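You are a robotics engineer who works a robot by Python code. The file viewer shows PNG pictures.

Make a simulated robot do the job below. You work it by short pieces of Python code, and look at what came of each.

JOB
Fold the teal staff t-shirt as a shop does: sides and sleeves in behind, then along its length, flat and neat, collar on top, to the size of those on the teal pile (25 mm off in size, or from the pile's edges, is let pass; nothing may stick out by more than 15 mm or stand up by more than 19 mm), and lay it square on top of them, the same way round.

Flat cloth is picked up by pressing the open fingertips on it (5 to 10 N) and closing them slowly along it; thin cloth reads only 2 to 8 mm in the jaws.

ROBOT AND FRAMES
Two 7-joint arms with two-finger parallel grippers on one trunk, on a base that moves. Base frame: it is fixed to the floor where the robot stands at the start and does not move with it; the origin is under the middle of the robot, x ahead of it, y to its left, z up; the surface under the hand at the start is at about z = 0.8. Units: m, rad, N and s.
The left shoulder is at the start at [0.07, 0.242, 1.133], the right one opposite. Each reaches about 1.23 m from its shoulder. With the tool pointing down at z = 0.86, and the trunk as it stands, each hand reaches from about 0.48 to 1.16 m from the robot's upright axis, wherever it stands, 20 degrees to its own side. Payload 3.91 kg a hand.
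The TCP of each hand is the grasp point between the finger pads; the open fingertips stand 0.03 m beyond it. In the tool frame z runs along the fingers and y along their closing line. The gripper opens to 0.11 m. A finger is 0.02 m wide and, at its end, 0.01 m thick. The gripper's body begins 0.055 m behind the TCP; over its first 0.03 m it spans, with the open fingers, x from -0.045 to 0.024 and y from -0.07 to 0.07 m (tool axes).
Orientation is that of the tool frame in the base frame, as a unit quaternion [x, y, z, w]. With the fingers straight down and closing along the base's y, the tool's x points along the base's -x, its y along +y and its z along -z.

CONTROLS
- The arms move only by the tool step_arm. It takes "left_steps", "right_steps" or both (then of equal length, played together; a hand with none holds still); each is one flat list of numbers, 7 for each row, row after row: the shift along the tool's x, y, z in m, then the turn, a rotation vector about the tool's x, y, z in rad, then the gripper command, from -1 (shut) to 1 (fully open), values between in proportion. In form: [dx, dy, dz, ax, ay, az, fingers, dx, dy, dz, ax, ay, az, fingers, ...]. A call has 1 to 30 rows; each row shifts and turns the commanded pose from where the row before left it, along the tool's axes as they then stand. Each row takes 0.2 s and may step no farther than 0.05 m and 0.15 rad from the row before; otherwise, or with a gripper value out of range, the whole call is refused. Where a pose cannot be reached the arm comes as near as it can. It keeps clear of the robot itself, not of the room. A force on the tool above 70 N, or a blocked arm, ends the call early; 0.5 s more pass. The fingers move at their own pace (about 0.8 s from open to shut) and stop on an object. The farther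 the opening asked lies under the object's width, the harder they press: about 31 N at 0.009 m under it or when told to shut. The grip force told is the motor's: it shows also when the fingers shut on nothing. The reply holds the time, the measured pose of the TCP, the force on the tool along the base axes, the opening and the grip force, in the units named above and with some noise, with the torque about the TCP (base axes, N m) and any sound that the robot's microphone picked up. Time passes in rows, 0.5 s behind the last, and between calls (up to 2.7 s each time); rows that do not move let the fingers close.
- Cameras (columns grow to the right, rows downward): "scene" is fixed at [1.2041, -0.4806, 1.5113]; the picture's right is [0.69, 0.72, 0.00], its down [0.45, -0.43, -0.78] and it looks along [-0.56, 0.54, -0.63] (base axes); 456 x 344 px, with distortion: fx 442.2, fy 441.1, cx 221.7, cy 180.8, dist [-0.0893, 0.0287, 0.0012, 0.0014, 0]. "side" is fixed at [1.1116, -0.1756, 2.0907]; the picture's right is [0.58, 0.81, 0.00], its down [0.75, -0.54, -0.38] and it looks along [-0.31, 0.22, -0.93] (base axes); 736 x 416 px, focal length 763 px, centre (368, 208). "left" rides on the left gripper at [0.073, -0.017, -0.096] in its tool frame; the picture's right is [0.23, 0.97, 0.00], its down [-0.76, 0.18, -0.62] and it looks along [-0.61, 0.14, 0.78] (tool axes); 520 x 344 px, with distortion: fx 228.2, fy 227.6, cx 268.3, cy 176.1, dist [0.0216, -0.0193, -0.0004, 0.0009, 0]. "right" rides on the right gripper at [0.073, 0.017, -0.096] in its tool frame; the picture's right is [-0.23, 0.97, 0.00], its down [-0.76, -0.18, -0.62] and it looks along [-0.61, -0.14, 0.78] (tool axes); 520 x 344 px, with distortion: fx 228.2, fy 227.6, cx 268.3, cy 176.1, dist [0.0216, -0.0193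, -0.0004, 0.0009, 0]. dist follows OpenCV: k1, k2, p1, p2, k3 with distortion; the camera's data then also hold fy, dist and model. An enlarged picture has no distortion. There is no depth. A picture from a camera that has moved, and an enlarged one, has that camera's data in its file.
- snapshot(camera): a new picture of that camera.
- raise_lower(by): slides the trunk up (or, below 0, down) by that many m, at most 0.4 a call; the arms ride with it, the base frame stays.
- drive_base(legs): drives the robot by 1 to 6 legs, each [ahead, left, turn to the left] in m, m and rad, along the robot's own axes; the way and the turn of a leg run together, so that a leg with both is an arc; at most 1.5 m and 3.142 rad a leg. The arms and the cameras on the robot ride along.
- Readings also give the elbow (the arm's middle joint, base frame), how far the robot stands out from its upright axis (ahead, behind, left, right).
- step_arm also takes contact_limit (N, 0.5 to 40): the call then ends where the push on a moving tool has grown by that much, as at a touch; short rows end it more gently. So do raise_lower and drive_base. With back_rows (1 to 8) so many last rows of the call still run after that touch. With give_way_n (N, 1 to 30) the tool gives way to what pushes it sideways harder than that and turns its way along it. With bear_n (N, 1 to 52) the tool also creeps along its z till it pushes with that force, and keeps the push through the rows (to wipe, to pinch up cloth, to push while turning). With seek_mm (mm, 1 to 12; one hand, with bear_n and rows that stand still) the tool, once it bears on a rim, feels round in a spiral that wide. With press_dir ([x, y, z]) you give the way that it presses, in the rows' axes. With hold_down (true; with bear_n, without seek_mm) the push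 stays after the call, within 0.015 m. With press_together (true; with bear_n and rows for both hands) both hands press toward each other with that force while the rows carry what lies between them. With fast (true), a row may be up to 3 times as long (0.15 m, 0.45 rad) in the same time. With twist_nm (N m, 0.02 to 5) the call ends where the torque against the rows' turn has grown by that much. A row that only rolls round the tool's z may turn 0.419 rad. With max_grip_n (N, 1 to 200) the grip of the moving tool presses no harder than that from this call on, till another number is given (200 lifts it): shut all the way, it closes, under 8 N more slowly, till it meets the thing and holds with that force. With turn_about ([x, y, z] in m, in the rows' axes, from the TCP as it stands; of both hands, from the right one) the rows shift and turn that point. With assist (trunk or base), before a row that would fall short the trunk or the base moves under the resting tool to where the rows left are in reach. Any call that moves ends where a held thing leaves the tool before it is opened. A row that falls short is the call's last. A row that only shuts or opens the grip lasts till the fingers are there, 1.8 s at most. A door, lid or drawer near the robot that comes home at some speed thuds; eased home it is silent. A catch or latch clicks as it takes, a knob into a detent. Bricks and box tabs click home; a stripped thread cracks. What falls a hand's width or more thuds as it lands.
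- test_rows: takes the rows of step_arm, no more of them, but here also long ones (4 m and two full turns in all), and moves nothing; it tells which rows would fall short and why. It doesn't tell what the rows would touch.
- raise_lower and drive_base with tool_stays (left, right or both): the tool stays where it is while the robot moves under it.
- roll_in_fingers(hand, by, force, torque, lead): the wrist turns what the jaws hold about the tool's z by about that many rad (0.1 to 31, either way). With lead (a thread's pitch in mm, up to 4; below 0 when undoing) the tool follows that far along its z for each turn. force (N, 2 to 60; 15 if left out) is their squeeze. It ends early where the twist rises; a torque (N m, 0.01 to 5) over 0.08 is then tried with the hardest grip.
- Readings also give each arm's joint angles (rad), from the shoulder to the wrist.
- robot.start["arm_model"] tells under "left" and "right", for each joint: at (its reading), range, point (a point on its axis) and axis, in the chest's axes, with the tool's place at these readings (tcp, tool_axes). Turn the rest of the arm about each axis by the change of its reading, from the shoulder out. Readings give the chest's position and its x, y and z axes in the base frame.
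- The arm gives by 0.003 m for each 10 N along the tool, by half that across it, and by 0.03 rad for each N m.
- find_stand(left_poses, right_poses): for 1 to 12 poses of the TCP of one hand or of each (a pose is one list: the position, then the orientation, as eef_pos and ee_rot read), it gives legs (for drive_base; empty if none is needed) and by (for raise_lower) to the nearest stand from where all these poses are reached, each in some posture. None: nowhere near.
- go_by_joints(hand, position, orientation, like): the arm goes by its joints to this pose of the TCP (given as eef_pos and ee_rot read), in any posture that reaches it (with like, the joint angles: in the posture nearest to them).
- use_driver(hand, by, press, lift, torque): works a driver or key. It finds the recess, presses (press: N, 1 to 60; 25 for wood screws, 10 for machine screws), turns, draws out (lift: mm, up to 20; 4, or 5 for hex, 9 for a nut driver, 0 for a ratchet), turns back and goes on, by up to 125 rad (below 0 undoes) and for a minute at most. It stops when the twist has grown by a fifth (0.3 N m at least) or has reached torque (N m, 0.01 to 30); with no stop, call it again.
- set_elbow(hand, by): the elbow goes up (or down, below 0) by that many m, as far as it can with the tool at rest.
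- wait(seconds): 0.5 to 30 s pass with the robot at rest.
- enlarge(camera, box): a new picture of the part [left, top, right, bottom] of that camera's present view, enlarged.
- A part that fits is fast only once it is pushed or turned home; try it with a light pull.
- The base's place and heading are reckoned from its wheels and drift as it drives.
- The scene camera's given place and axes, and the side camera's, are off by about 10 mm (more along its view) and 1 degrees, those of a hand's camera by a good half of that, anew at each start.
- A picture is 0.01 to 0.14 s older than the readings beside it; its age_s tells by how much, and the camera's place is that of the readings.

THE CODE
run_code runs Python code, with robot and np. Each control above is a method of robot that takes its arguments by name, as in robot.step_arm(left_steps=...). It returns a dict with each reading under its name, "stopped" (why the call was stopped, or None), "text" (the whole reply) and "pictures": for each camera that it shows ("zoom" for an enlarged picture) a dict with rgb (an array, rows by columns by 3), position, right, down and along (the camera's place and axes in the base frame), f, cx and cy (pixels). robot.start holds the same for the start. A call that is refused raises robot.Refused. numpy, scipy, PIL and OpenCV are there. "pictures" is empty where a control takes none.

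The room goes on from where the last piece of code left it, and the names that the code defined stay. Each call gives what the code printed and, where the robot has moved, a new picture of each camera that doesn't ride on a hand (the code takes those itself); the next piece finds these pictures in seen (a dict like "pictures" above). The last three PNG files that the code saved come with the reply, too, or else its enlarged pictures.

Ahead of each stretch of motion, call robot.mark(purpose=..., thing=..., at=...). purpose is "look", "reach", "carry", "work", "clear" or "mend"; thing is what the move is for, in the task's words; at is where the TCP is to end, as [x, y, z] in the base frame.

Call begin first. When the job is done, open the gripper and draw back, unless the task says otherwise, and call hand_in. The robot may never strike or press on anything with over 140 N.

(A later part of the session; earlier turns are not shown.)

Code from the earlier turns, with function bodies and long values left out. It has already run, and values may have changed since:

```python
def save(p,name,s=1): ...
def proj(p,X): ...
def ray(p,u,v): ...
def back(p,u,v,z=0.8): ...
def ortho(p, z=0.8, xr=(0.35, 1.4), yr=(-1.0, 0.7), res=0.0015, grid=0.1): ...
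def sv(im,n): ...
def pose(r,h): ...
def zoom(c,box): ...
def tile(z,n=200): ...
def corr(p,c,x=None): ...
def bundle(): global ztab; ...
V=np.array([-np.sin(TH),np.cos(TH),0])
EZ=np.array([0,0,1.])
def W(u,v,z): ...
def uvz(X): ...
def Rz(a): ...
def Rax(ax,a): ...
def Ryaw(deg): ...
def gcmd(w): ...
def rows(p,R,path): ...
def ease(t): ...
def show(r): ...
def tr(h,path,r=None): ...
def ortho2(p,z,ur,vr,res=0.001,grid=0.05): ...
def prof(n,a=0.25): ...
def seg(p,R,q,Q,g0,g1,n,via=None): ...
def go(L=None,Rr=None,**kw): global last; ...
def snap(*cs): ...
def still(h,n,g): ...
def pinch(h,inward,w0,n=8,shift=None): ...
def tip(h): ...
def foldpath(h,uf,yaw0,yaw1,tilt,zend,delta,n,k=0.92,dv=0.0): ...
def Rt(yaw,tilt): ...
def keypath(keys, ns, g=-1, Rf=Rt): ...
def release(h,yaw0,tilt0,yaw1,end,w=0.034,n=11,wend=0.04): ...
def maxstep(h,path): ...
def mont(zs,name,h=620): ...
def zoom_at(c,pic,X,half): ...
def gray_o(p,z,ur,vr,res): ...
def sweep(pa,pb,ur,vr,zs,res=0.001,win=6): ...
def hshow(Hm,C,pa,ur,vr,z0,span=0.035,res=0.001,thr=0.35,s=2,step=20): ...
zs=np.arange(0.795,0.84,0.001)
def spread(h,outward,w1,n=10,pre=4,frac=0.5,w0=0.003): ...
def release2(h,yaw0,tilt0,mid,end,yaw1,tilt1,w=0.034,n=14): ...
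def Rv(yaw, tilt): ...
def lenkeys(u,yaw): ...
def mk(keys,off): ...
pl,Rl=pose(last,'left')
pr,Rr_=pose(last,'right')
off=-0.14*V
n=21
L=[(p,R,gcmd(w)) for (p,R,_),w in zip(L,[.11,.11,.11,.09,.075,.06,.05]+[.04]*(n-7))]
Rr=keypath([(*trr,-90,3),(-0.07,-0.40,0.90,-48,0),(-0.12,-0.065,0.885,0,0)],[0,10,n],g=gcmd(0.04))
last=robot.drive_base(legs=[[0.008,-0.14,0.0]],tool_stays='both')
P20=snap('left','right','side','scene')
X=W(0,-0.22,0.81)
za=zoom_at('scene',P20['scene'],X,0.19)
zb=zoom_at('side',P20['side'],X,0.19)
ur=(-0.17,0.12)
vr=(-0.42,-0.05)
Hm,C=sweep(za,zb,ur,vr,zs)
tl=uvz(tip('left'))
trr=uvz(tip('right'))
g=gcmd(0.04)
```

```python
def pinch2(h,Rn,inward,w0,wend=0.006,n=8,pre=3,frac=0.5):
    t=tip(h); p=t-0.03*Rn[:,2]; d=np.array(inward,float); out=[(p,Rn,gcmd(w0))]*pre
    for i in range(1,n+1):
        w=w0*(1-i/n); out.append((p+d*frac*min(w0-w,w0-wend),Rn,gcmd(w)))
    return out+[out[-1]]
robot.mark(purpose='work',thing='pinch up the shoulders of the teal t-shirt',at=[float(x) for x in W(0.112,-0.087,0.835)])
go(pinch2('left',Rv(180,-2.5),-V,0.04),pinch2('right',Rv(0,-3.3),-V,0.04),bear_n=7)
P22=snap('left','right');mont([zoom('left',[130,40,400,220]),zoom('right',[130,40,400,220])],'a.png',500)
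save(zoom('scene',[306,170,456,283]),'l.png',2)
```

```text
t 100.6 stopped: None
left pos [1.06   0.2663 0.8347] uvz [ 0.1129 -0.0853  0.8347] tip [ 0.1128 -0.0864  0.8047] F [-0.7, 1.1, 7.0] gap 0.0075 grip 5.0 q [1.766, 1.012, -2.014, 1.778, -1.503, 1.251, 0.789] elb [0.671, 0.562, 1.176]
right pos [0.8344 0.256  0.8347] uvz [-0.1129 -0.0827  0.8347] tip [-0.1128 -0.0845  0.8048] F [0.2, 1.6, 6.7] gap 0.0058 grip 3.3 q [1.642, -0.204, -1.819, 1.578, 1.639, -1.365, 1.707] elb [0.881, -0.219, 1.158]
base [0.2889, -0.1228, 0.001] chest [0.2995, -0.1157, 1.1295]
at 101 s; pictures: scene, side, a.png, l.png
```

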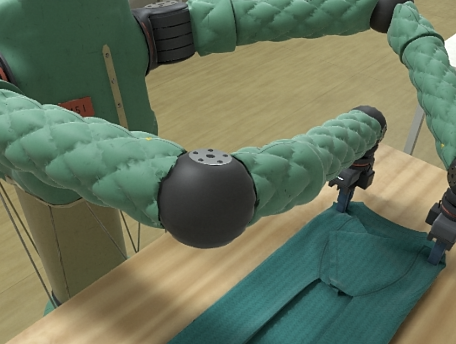

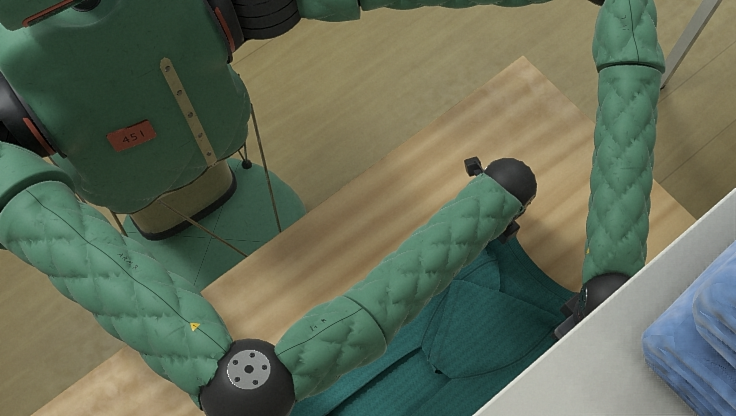

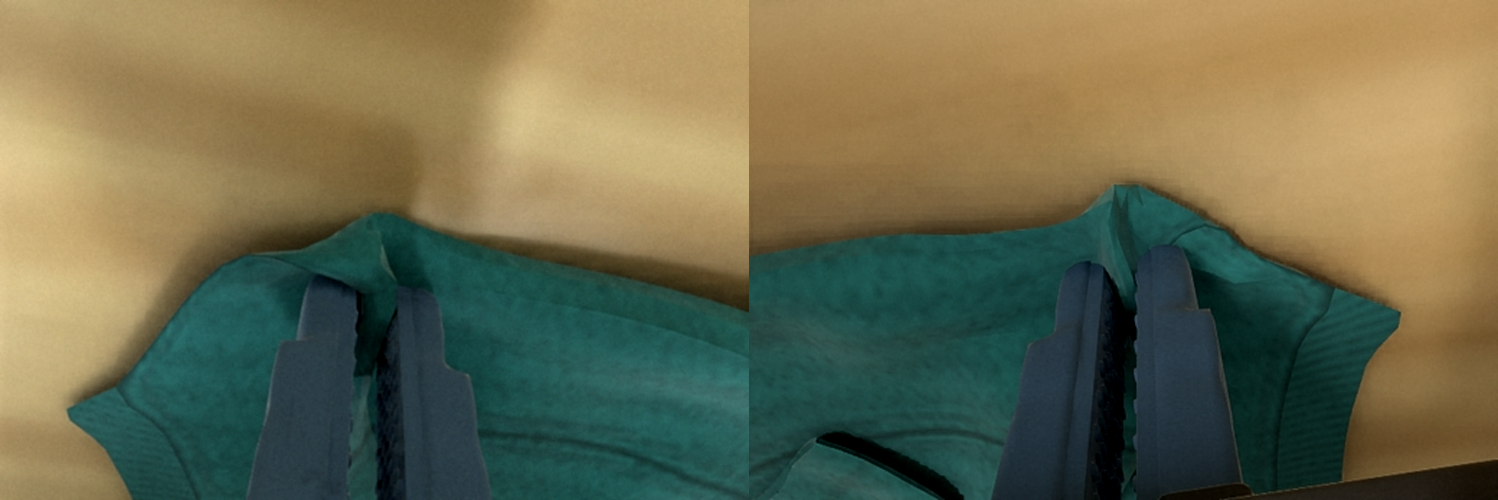

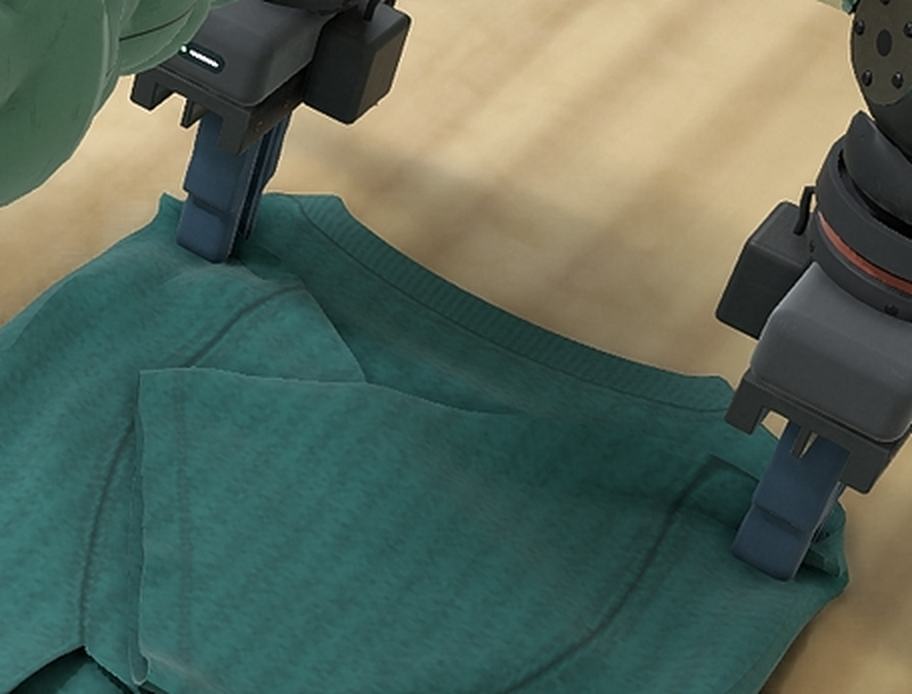

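```python
tl=uvz(tip('left'));trr=uvz(tip('right'))
ns=[0,4,8,11,15]
def rise(t,yaw,t0): 
    u=t[0]; return [(*t,yaw,t0),(u,-0.105,0.888,yaw,1),(u,-0.175,0.985,yaw,6),(u,-0.26,1.048,yaw,11),(u,-0.35,1.073,yaw,16)]
L=still('left',1,-1)+keypath(rise(tl,180,-2.5),ns,Rf=Rv);Rr=still('right',1,-1)+keypath(rise(trr,0,-3.3),ns,Rf=Rv)
print(maxstep('left',L),maxstep('right',Rr))
print(robot.test_rows(left_steps=rows(*pose(last,'left'),L),right_steps=rows(*pose(last,'right'),Rr))['text'])
robot.mark(purpose='work',thing='fold the teal t-shirt along its length, collar half over the hem',at=[float(x) for x in W(0.113,-0.63,0.86)])
go(L,Rr)
P23=snap('left','right','scene','side');mont([P23['left'],P23['right']],'b.png',500);save(P23['scene'],'l.png',2)
```

```text
(np.float64(0.0389), np.float64(0.031)) (np.float64(0.0389), np.float64(0.031))
every row is in reach
t 104.3 stopped: None
left pos [ 1.0728 -0.0072  1.0994] uvz [ 0.1101 -0.3591  1.0994] tip [ 0.1102 -0.3509  1.0705] F [-0.5, 0.3, 0.0] gap 0.0029 grip 29.1 q [2.04, 0.525, -1.908, 1.702, -1.306, 1.688, 1.134] elb [0.798, 0.362, 1.342]
right pos [ 0.8506 -0.0197  1.0986] uvz [-0.1124 -0.3589  1.0986] tip [-0.1124 -0.3507  1.0697] F [0.2, 0.2, 0.0] gap 0.003 grip 30.9 q [1.796, 0.461, -1.482, 2.1, 1.822, -1.354, 1.595] elb [0.847, -0.571, 1.248]
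base [0.2889, -0.1228, 0.001] chest [0.3014, -0.121, 1.1319]
at 104 s; pictures: scene, side, b.png, l.png
```

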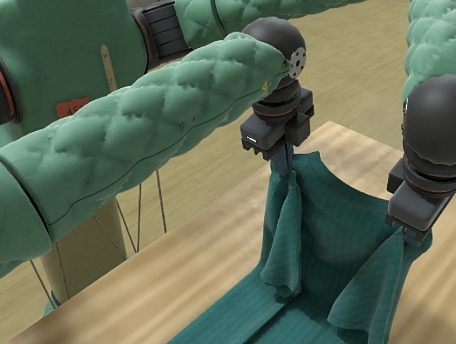

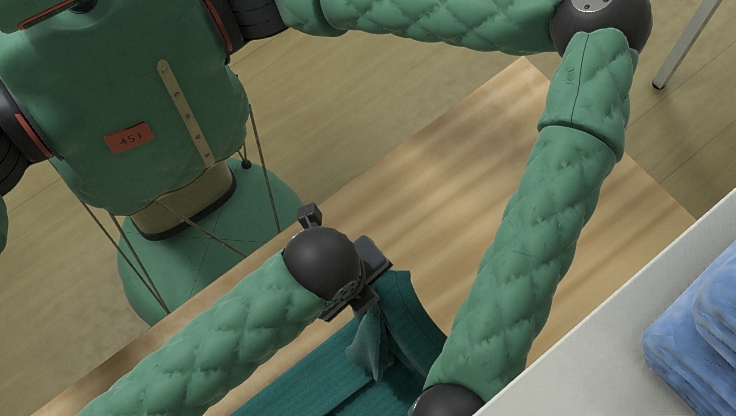

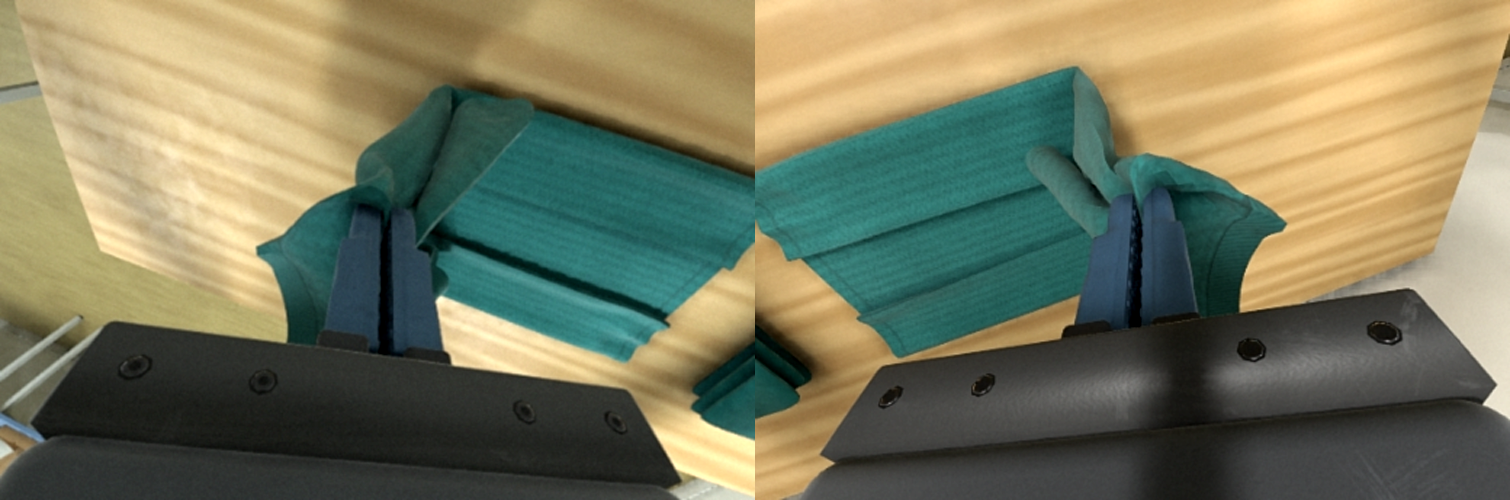

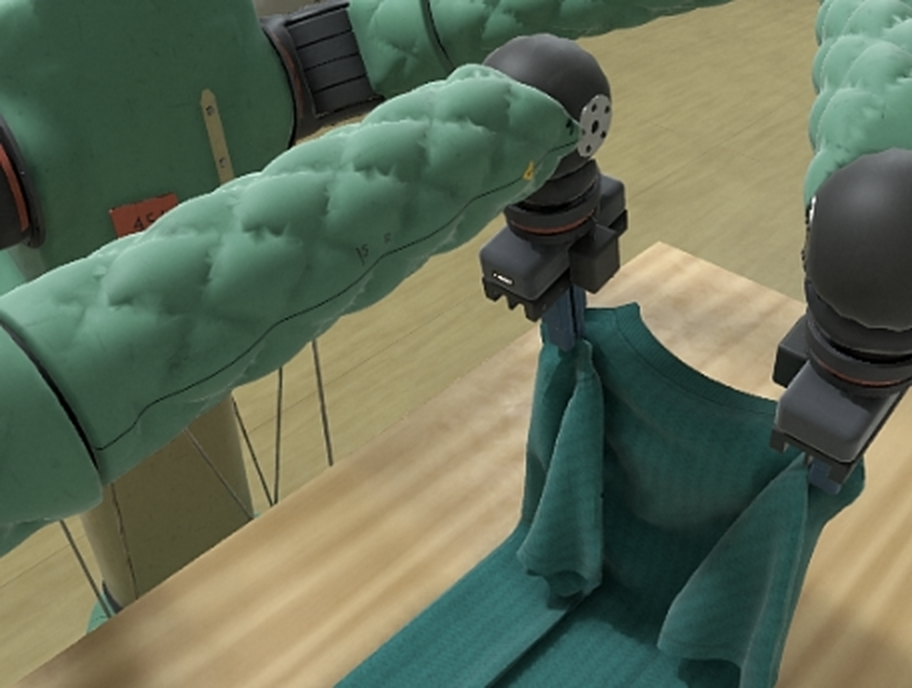

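```python
z1=zoom('scene',[230,140,456,344]);z2=zoom('side',[290,250,480,416]);z3=zoom('left',[200,30,400,230]);z4=zoom('right',[150,20,350,220])
mont([z1,z2],'a.png',750);mont([z3,z4],'b.png',700)
sv(np.vstack([ortho2(corr(P23[c],c),0.808,(-0.2,0.2),(-0.9,-0.2),0.0008) for c in ['left','right']]),'c.png')
```

```text
at 106 s; pictures: c.png
```

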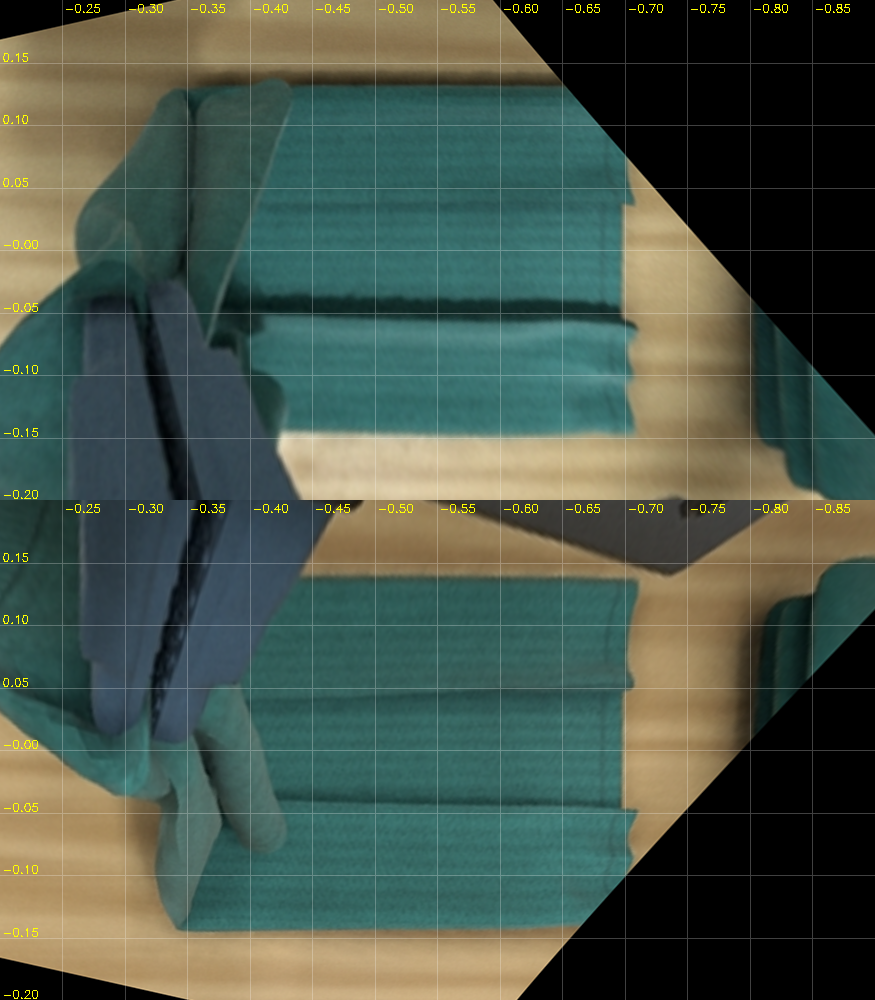

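View /workdir/runs/start0/a.png

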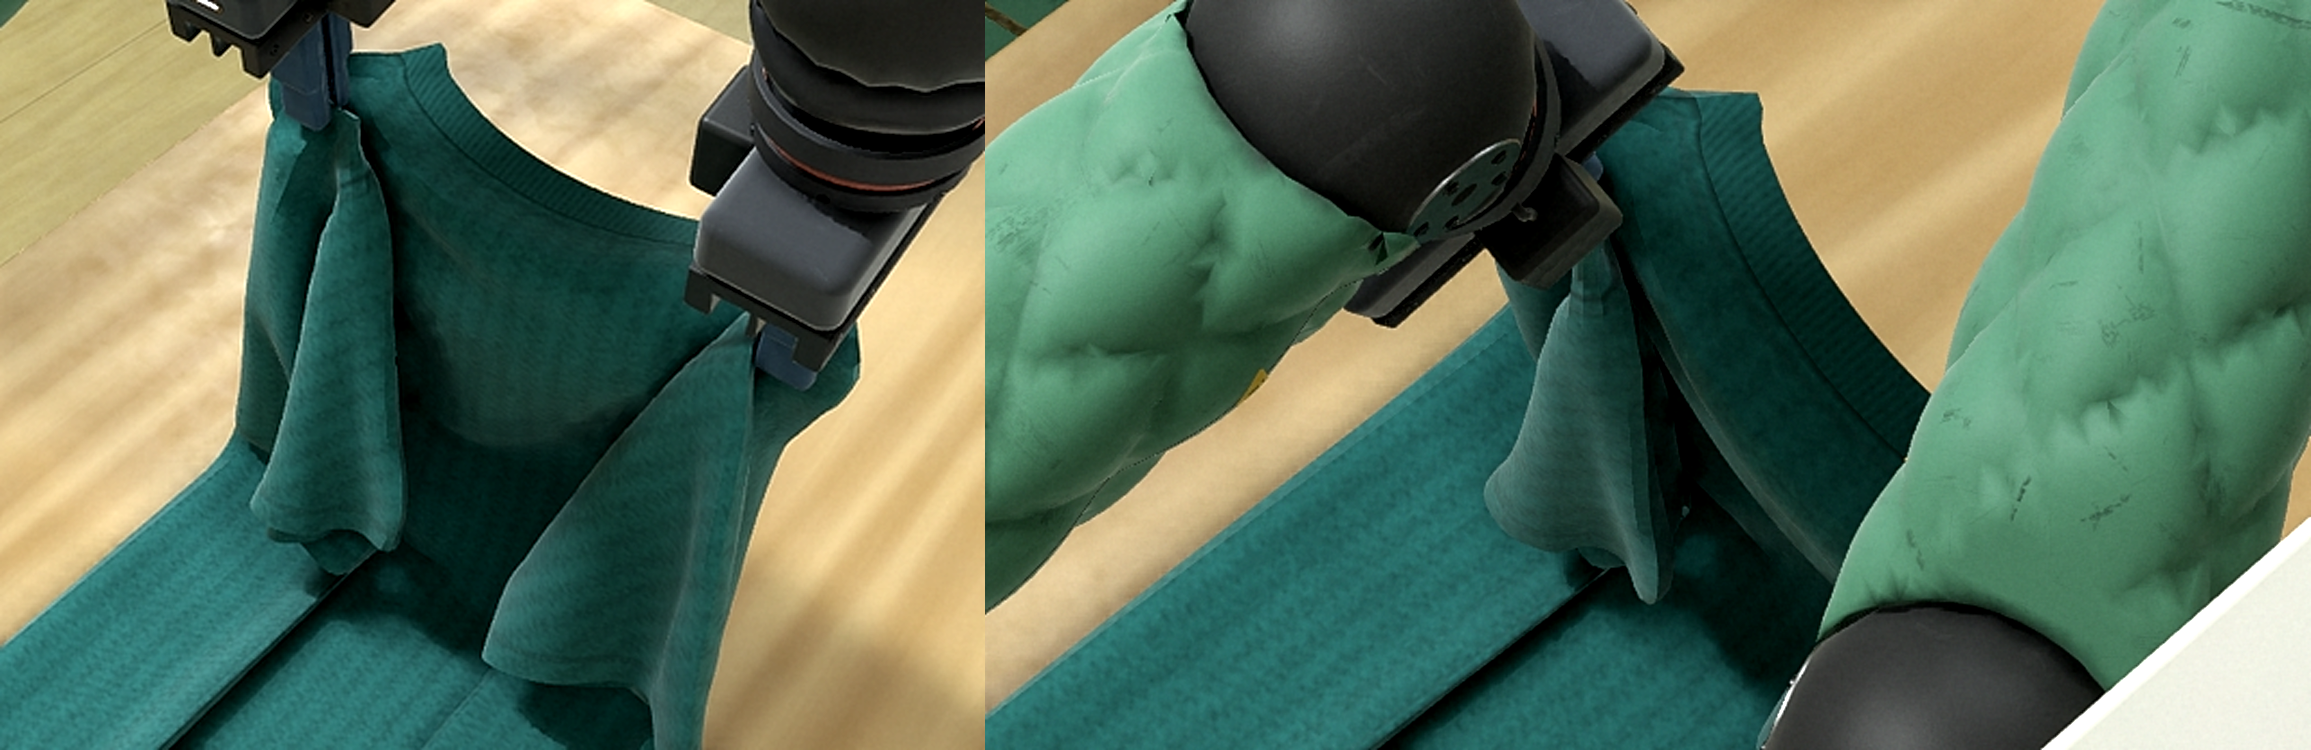

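View /workdir/runs/start0/b.png

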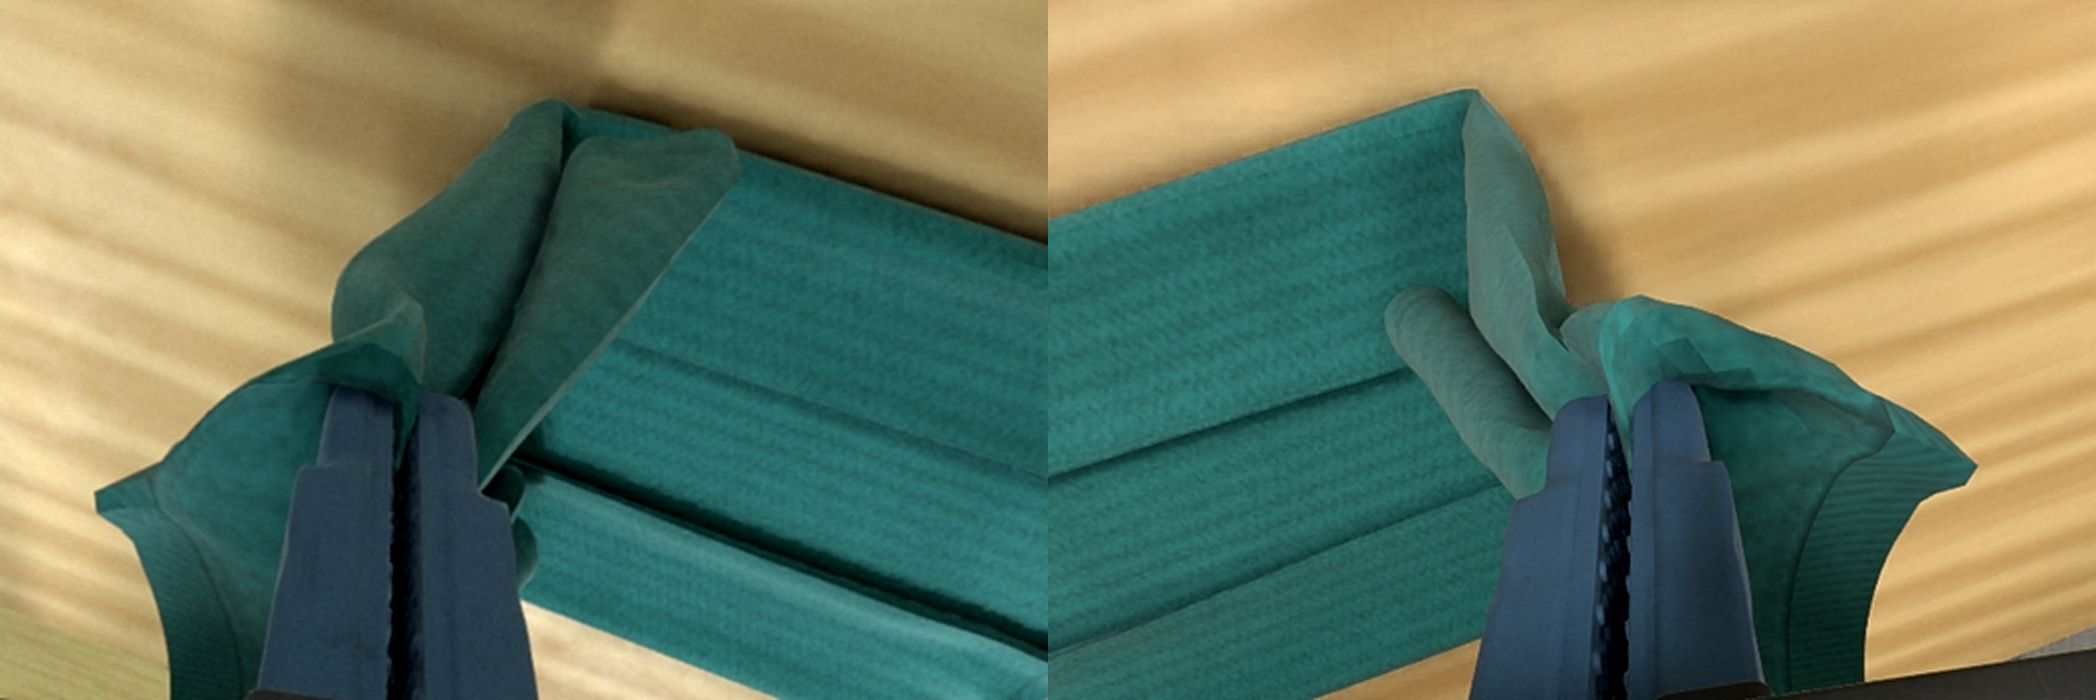

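```python
tl=uvz(tip('left'));trr=uvz(tip('right'))
ns=[0,3,6,9]
L=keypath([(*tl,180,16),(0.090,-0.375,1.060,180,17),(0.086,-0.403,1.028,180,19),(0.090,-0.45,1.008,180,21)],ns,Rf=Rv)
Rr=keypath([(*trr,0,16),(-0.114,-0.375,1.060,0,17),(-0.115,-0.403,1.028,0,19),(-0.115,-0.45,1.008,0,21)],ns,Rf=Rv)
go(L,Rr)
P24=snap('left','right','scene','side')
z3=zoom('left',[150,20,450,230]);z4=zoom('right',[80,10,380,220])
mont([z3,z4],'b.png',550);save(P24['scene'],'l.png',2)
sv(np.vstack([ortho2(corr(P24[c],c),0.815,(-0.2,0.2),(-0.8,-0.25),0.0008) for c in ['left','right']]),'c.png')
```

```text
t 109.4 stopped: None
left pos [ 1.0591 -0.1094  1.0355] uvz [ 0.0906 -0.4603  1.0355] tip [ 0.0906 -0.4495  1.0075] F [0.0, 0.5, -0.2] gap 0.0029 grip 28.5 q [1.976, 0.337, -1.934, 1.658, -1.316, 1.681, 1.274] elb [0.844, 0.267, 1.326]
right pos [ 0.854  -0.1222  1.0362] uvz [-0.1149 -0.4614  1.0362] tip [-0.1149 -0.4507  1.0082] F [-0.1, 0.2, 0.4] gap 0.003 grip 30.3 q [1.682, 0.702, -1.499, 2.234, 1.752, -1.269, 1.475] elb [0.794, -0.685, 1.185]
base [0.2889, -0.1228, 0.001] chest [0.3013, -0.123, 1.1325]
at 110 s; pictures: scene, side, b.png, l.png, c.png
```

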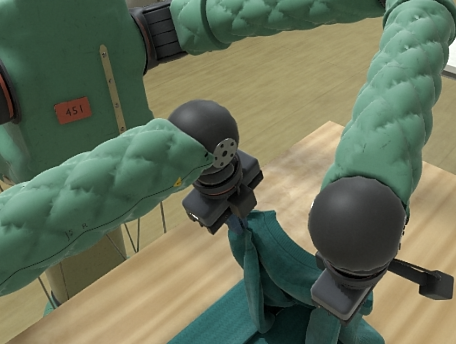

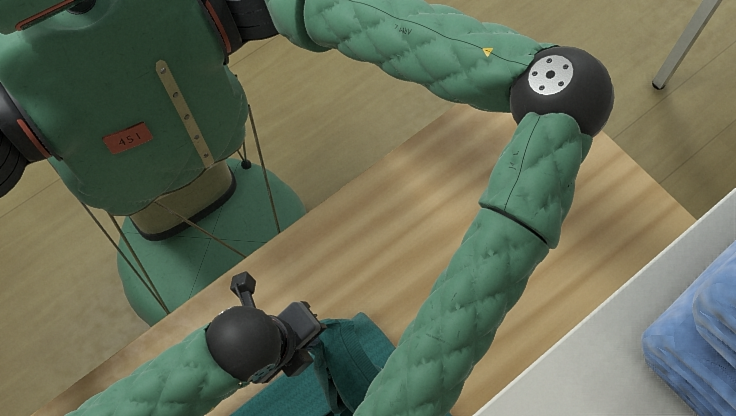

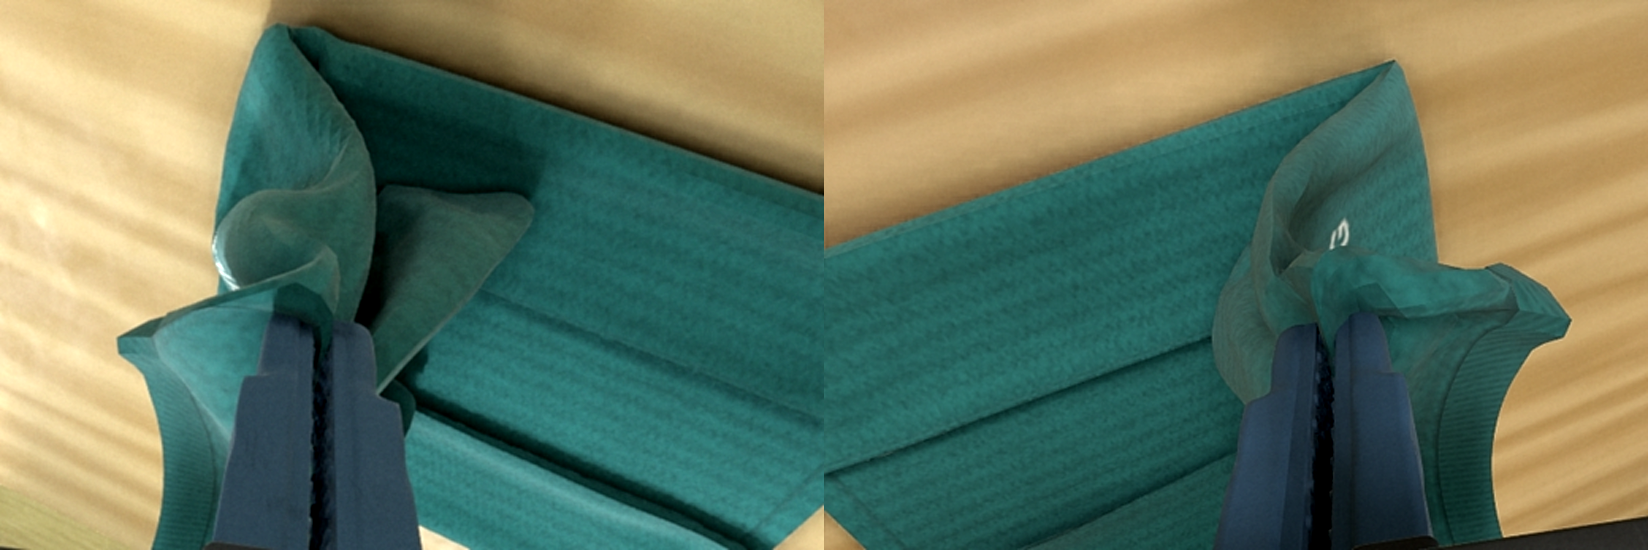

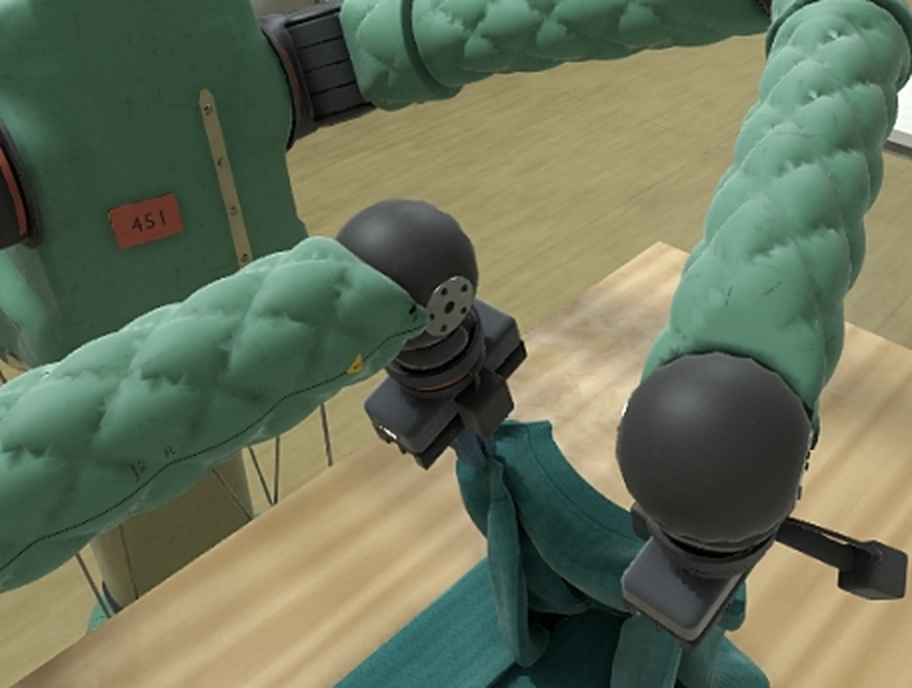

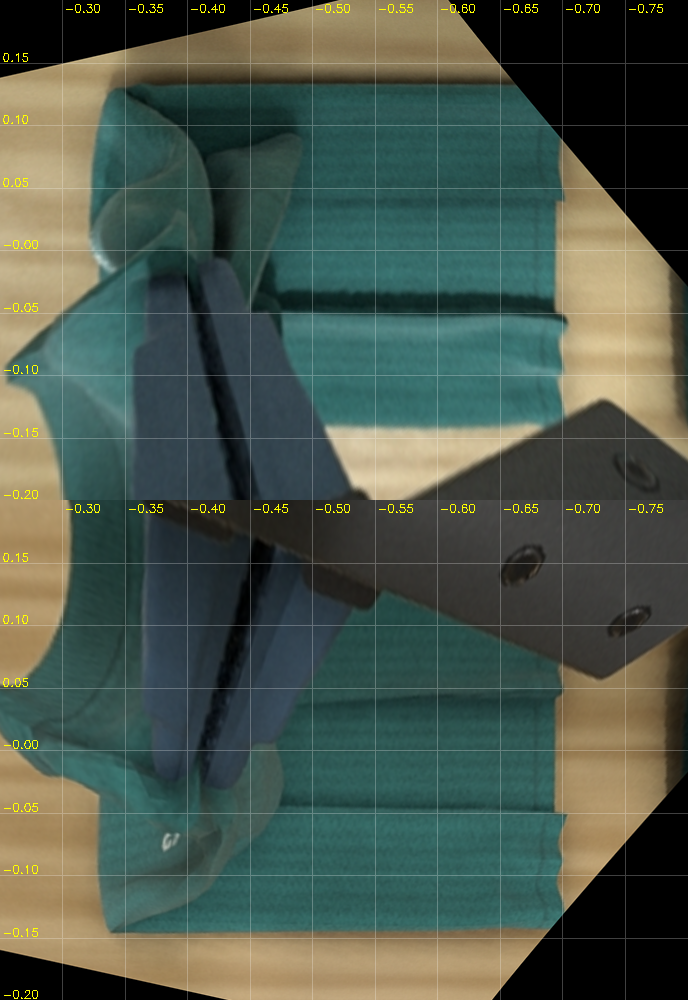

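```python
tl=uvz(tip('left'));trr=uvz(tip('right'))
ns=[0,4,9]
L=keypath([(*tl,180,21),(0.110,-0.525,0.990,180,26),(0.113,-0.605,0.905,180,33)],ns,Rf=Rv)
Rr=keypath([(*trr,0,21),(-0.116,-0.525,0.990,0,26),(-0.116,-0.605,0.905,0,33)],ns,Rf=Rv)
print(robot.test_rows(left_steps=rows(*pose(last,'left'),L),right_steps=rows(*pose(last,'right'),Rr))['text'])
go(L,Rr)
P25=snap('left','right','scene','side')
mont([P25['left'],P25['right']],'b.png',550)
sv(np.vstack([np.hstack([ortho2(corr(P25[c],c),0.818,(-0.2,0.2),(-0.8,-0.25),0.0008) for c in cs]) for cs in [['left','side'],['right','scene']]]),'c.png')
```

```text
every row is in reach
t 112.4 stopped: None
left pos [ 1.0896 -0.2692  0.9306] uvz [ 0.112  -0.6216  0.9306] tip [ 0.1121 -0.6053  0.9054] F [-0.3, 1.2, -0.1] gap 0.0029 grip 28.5 q [1.833, -0.044, -2.018, 1.297, -1.351, 1.763, 1.278] elb [0.884, 0.064, 1.257]
right pos [ 0.8613 -0.2804  0.9298] uvz [-0.1166 -0.6198  0.9298] tip [-0.1166 -0.6033  0.9047] F [-0.5, 0.2, 0.2] gap 0.003 grip 30.8 q [1.457, 1.1, -1.527, 2.292, 1.756, -1.044, 1.063] elb [0.637, -0.829, 1.103]
base [0.2889, -0.1228, 0.001] chest [0.3007, -0.1266, 1.1323]
at 112 s; pictures: scene, side, b.png, c.png
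```

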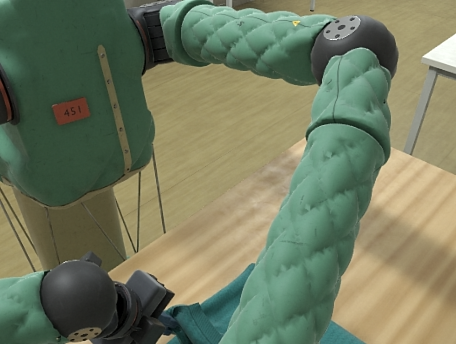

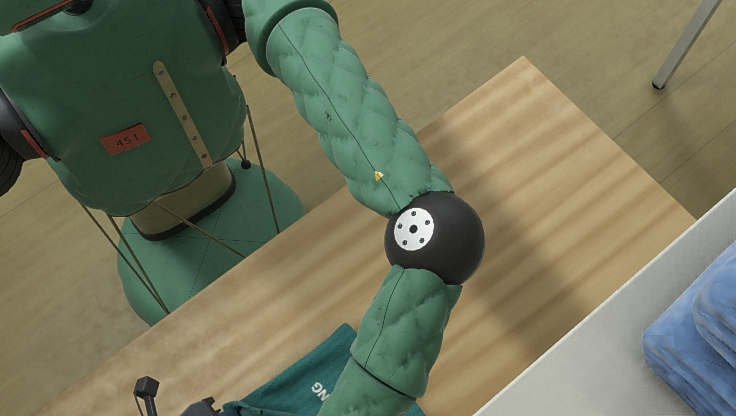

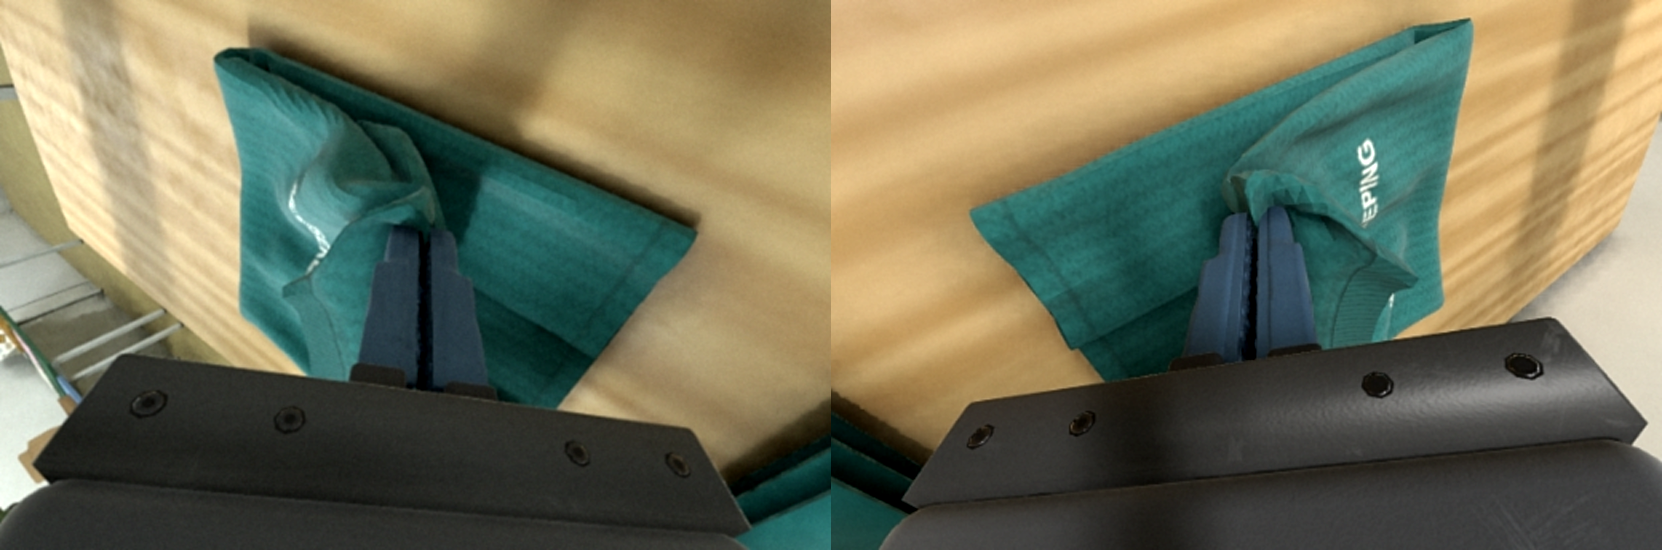

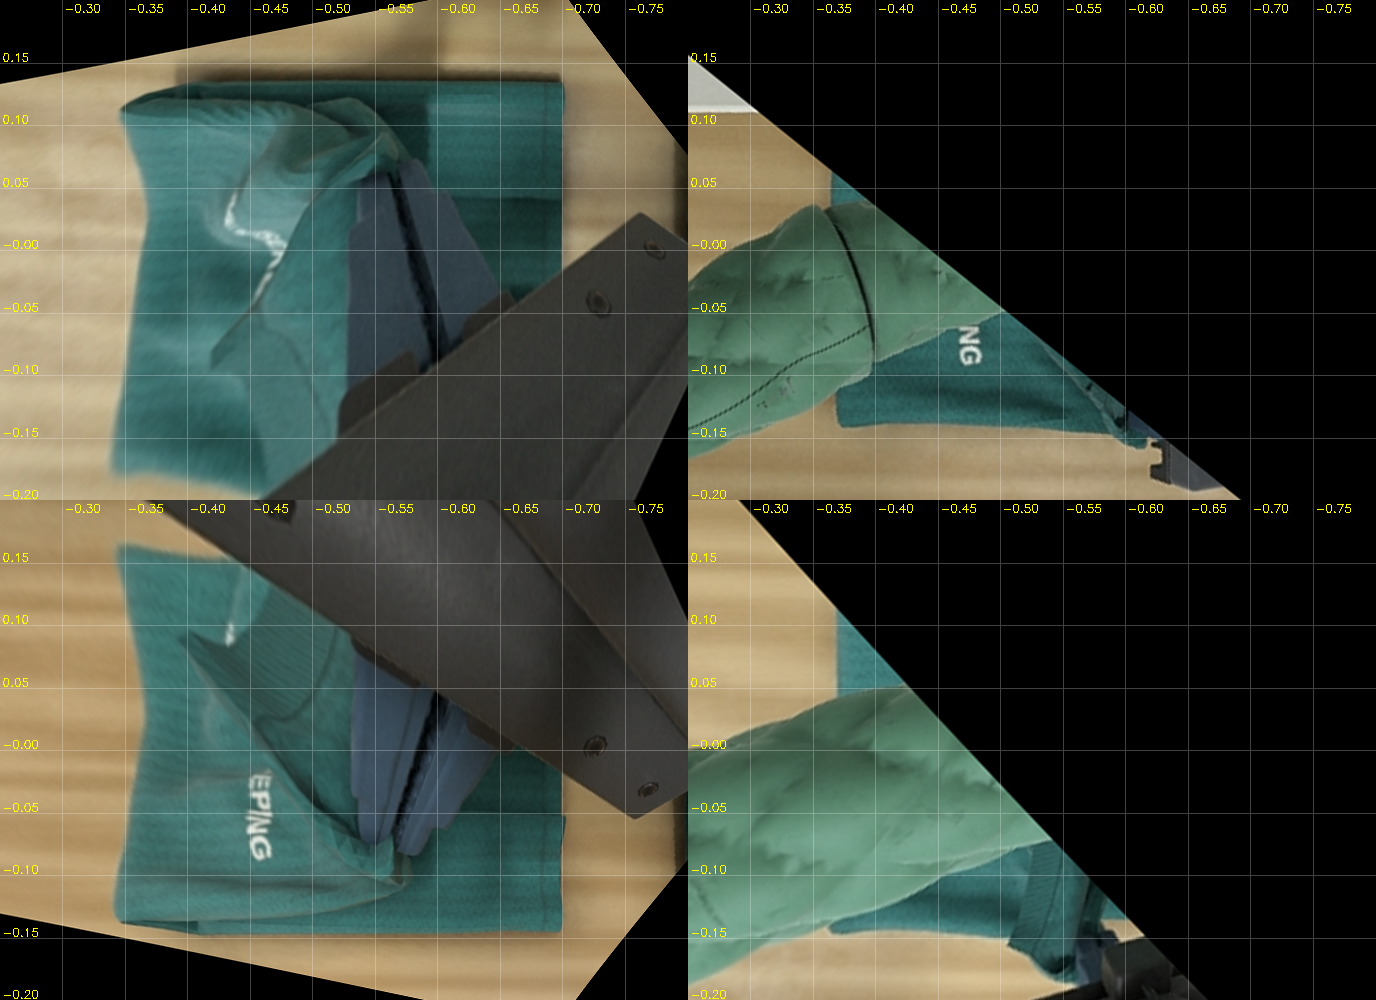

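```python
tl=uvz(tip('left'));trr=uvz(tip('right'))
ns=[0,3,6]
L=keypath([(*tl,180,33),(0.115,-0.635,0.868,180,36),(0.116,-0.648,0.842,180,38)],ns,Rf=Rv)
Rr=keypath([(*trr,0,33),(-0.118,-0.635,0.868,0,36),(-0.119,-0.648,0.842,0,38)],ns,Rf=Rv)
print(robot.test_rows(left_steps=rows(*pose(last,'left'),L),right_steps=rows(*pose(last,'right'),Rr))['text'])
go(L,Rr)
P26=snap('left','right','scene','side')
mont([P26['left'],P26['right']],'b.png',550)
sv(np.vstack([np.hstack([ortho2(corr(P26[c],c),0.825,(-0.2,0.2),(-0.8,-0.25),0.0008) for c in cs]) for cs in [['left','side'],['right','scene']]]),'c.png')
```

```text
every row is in reach
t 114.8 stopped: None
left pos [ 1.0957 -0.3137  0.8651] uvz [ 0.1155 -0.6664  0.8651] tip [ 0.1155 -0.648   0.8414] F [-0.7, 1.0, 0.2] gap 0.0029 grip 28.9 q [1.737, -0.18, -2.077, 1.121, -1.379, 1.798, 1.251] elb [0.882, -0.007, 1.203]
right pos [ 0.8621 -0.3274  0.8649] uvz [-0.1185 -0.6667  0.8649] tip [-0.1183 -0.6483  0.8412] F [0.2, 0.0, 0.2] gap 0.003 grip 31.2 q [1.325, 1.199, -1.539, 2.251, 1.782, -0.934, 0.852] elb [0.585, -0.854, 1.078]
base [0.2889, -0.1228, 0.001] chest [0.3004, -0.1274, 1.1323]
at 115 s; pictures: scene, side, b.png, c.png
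```

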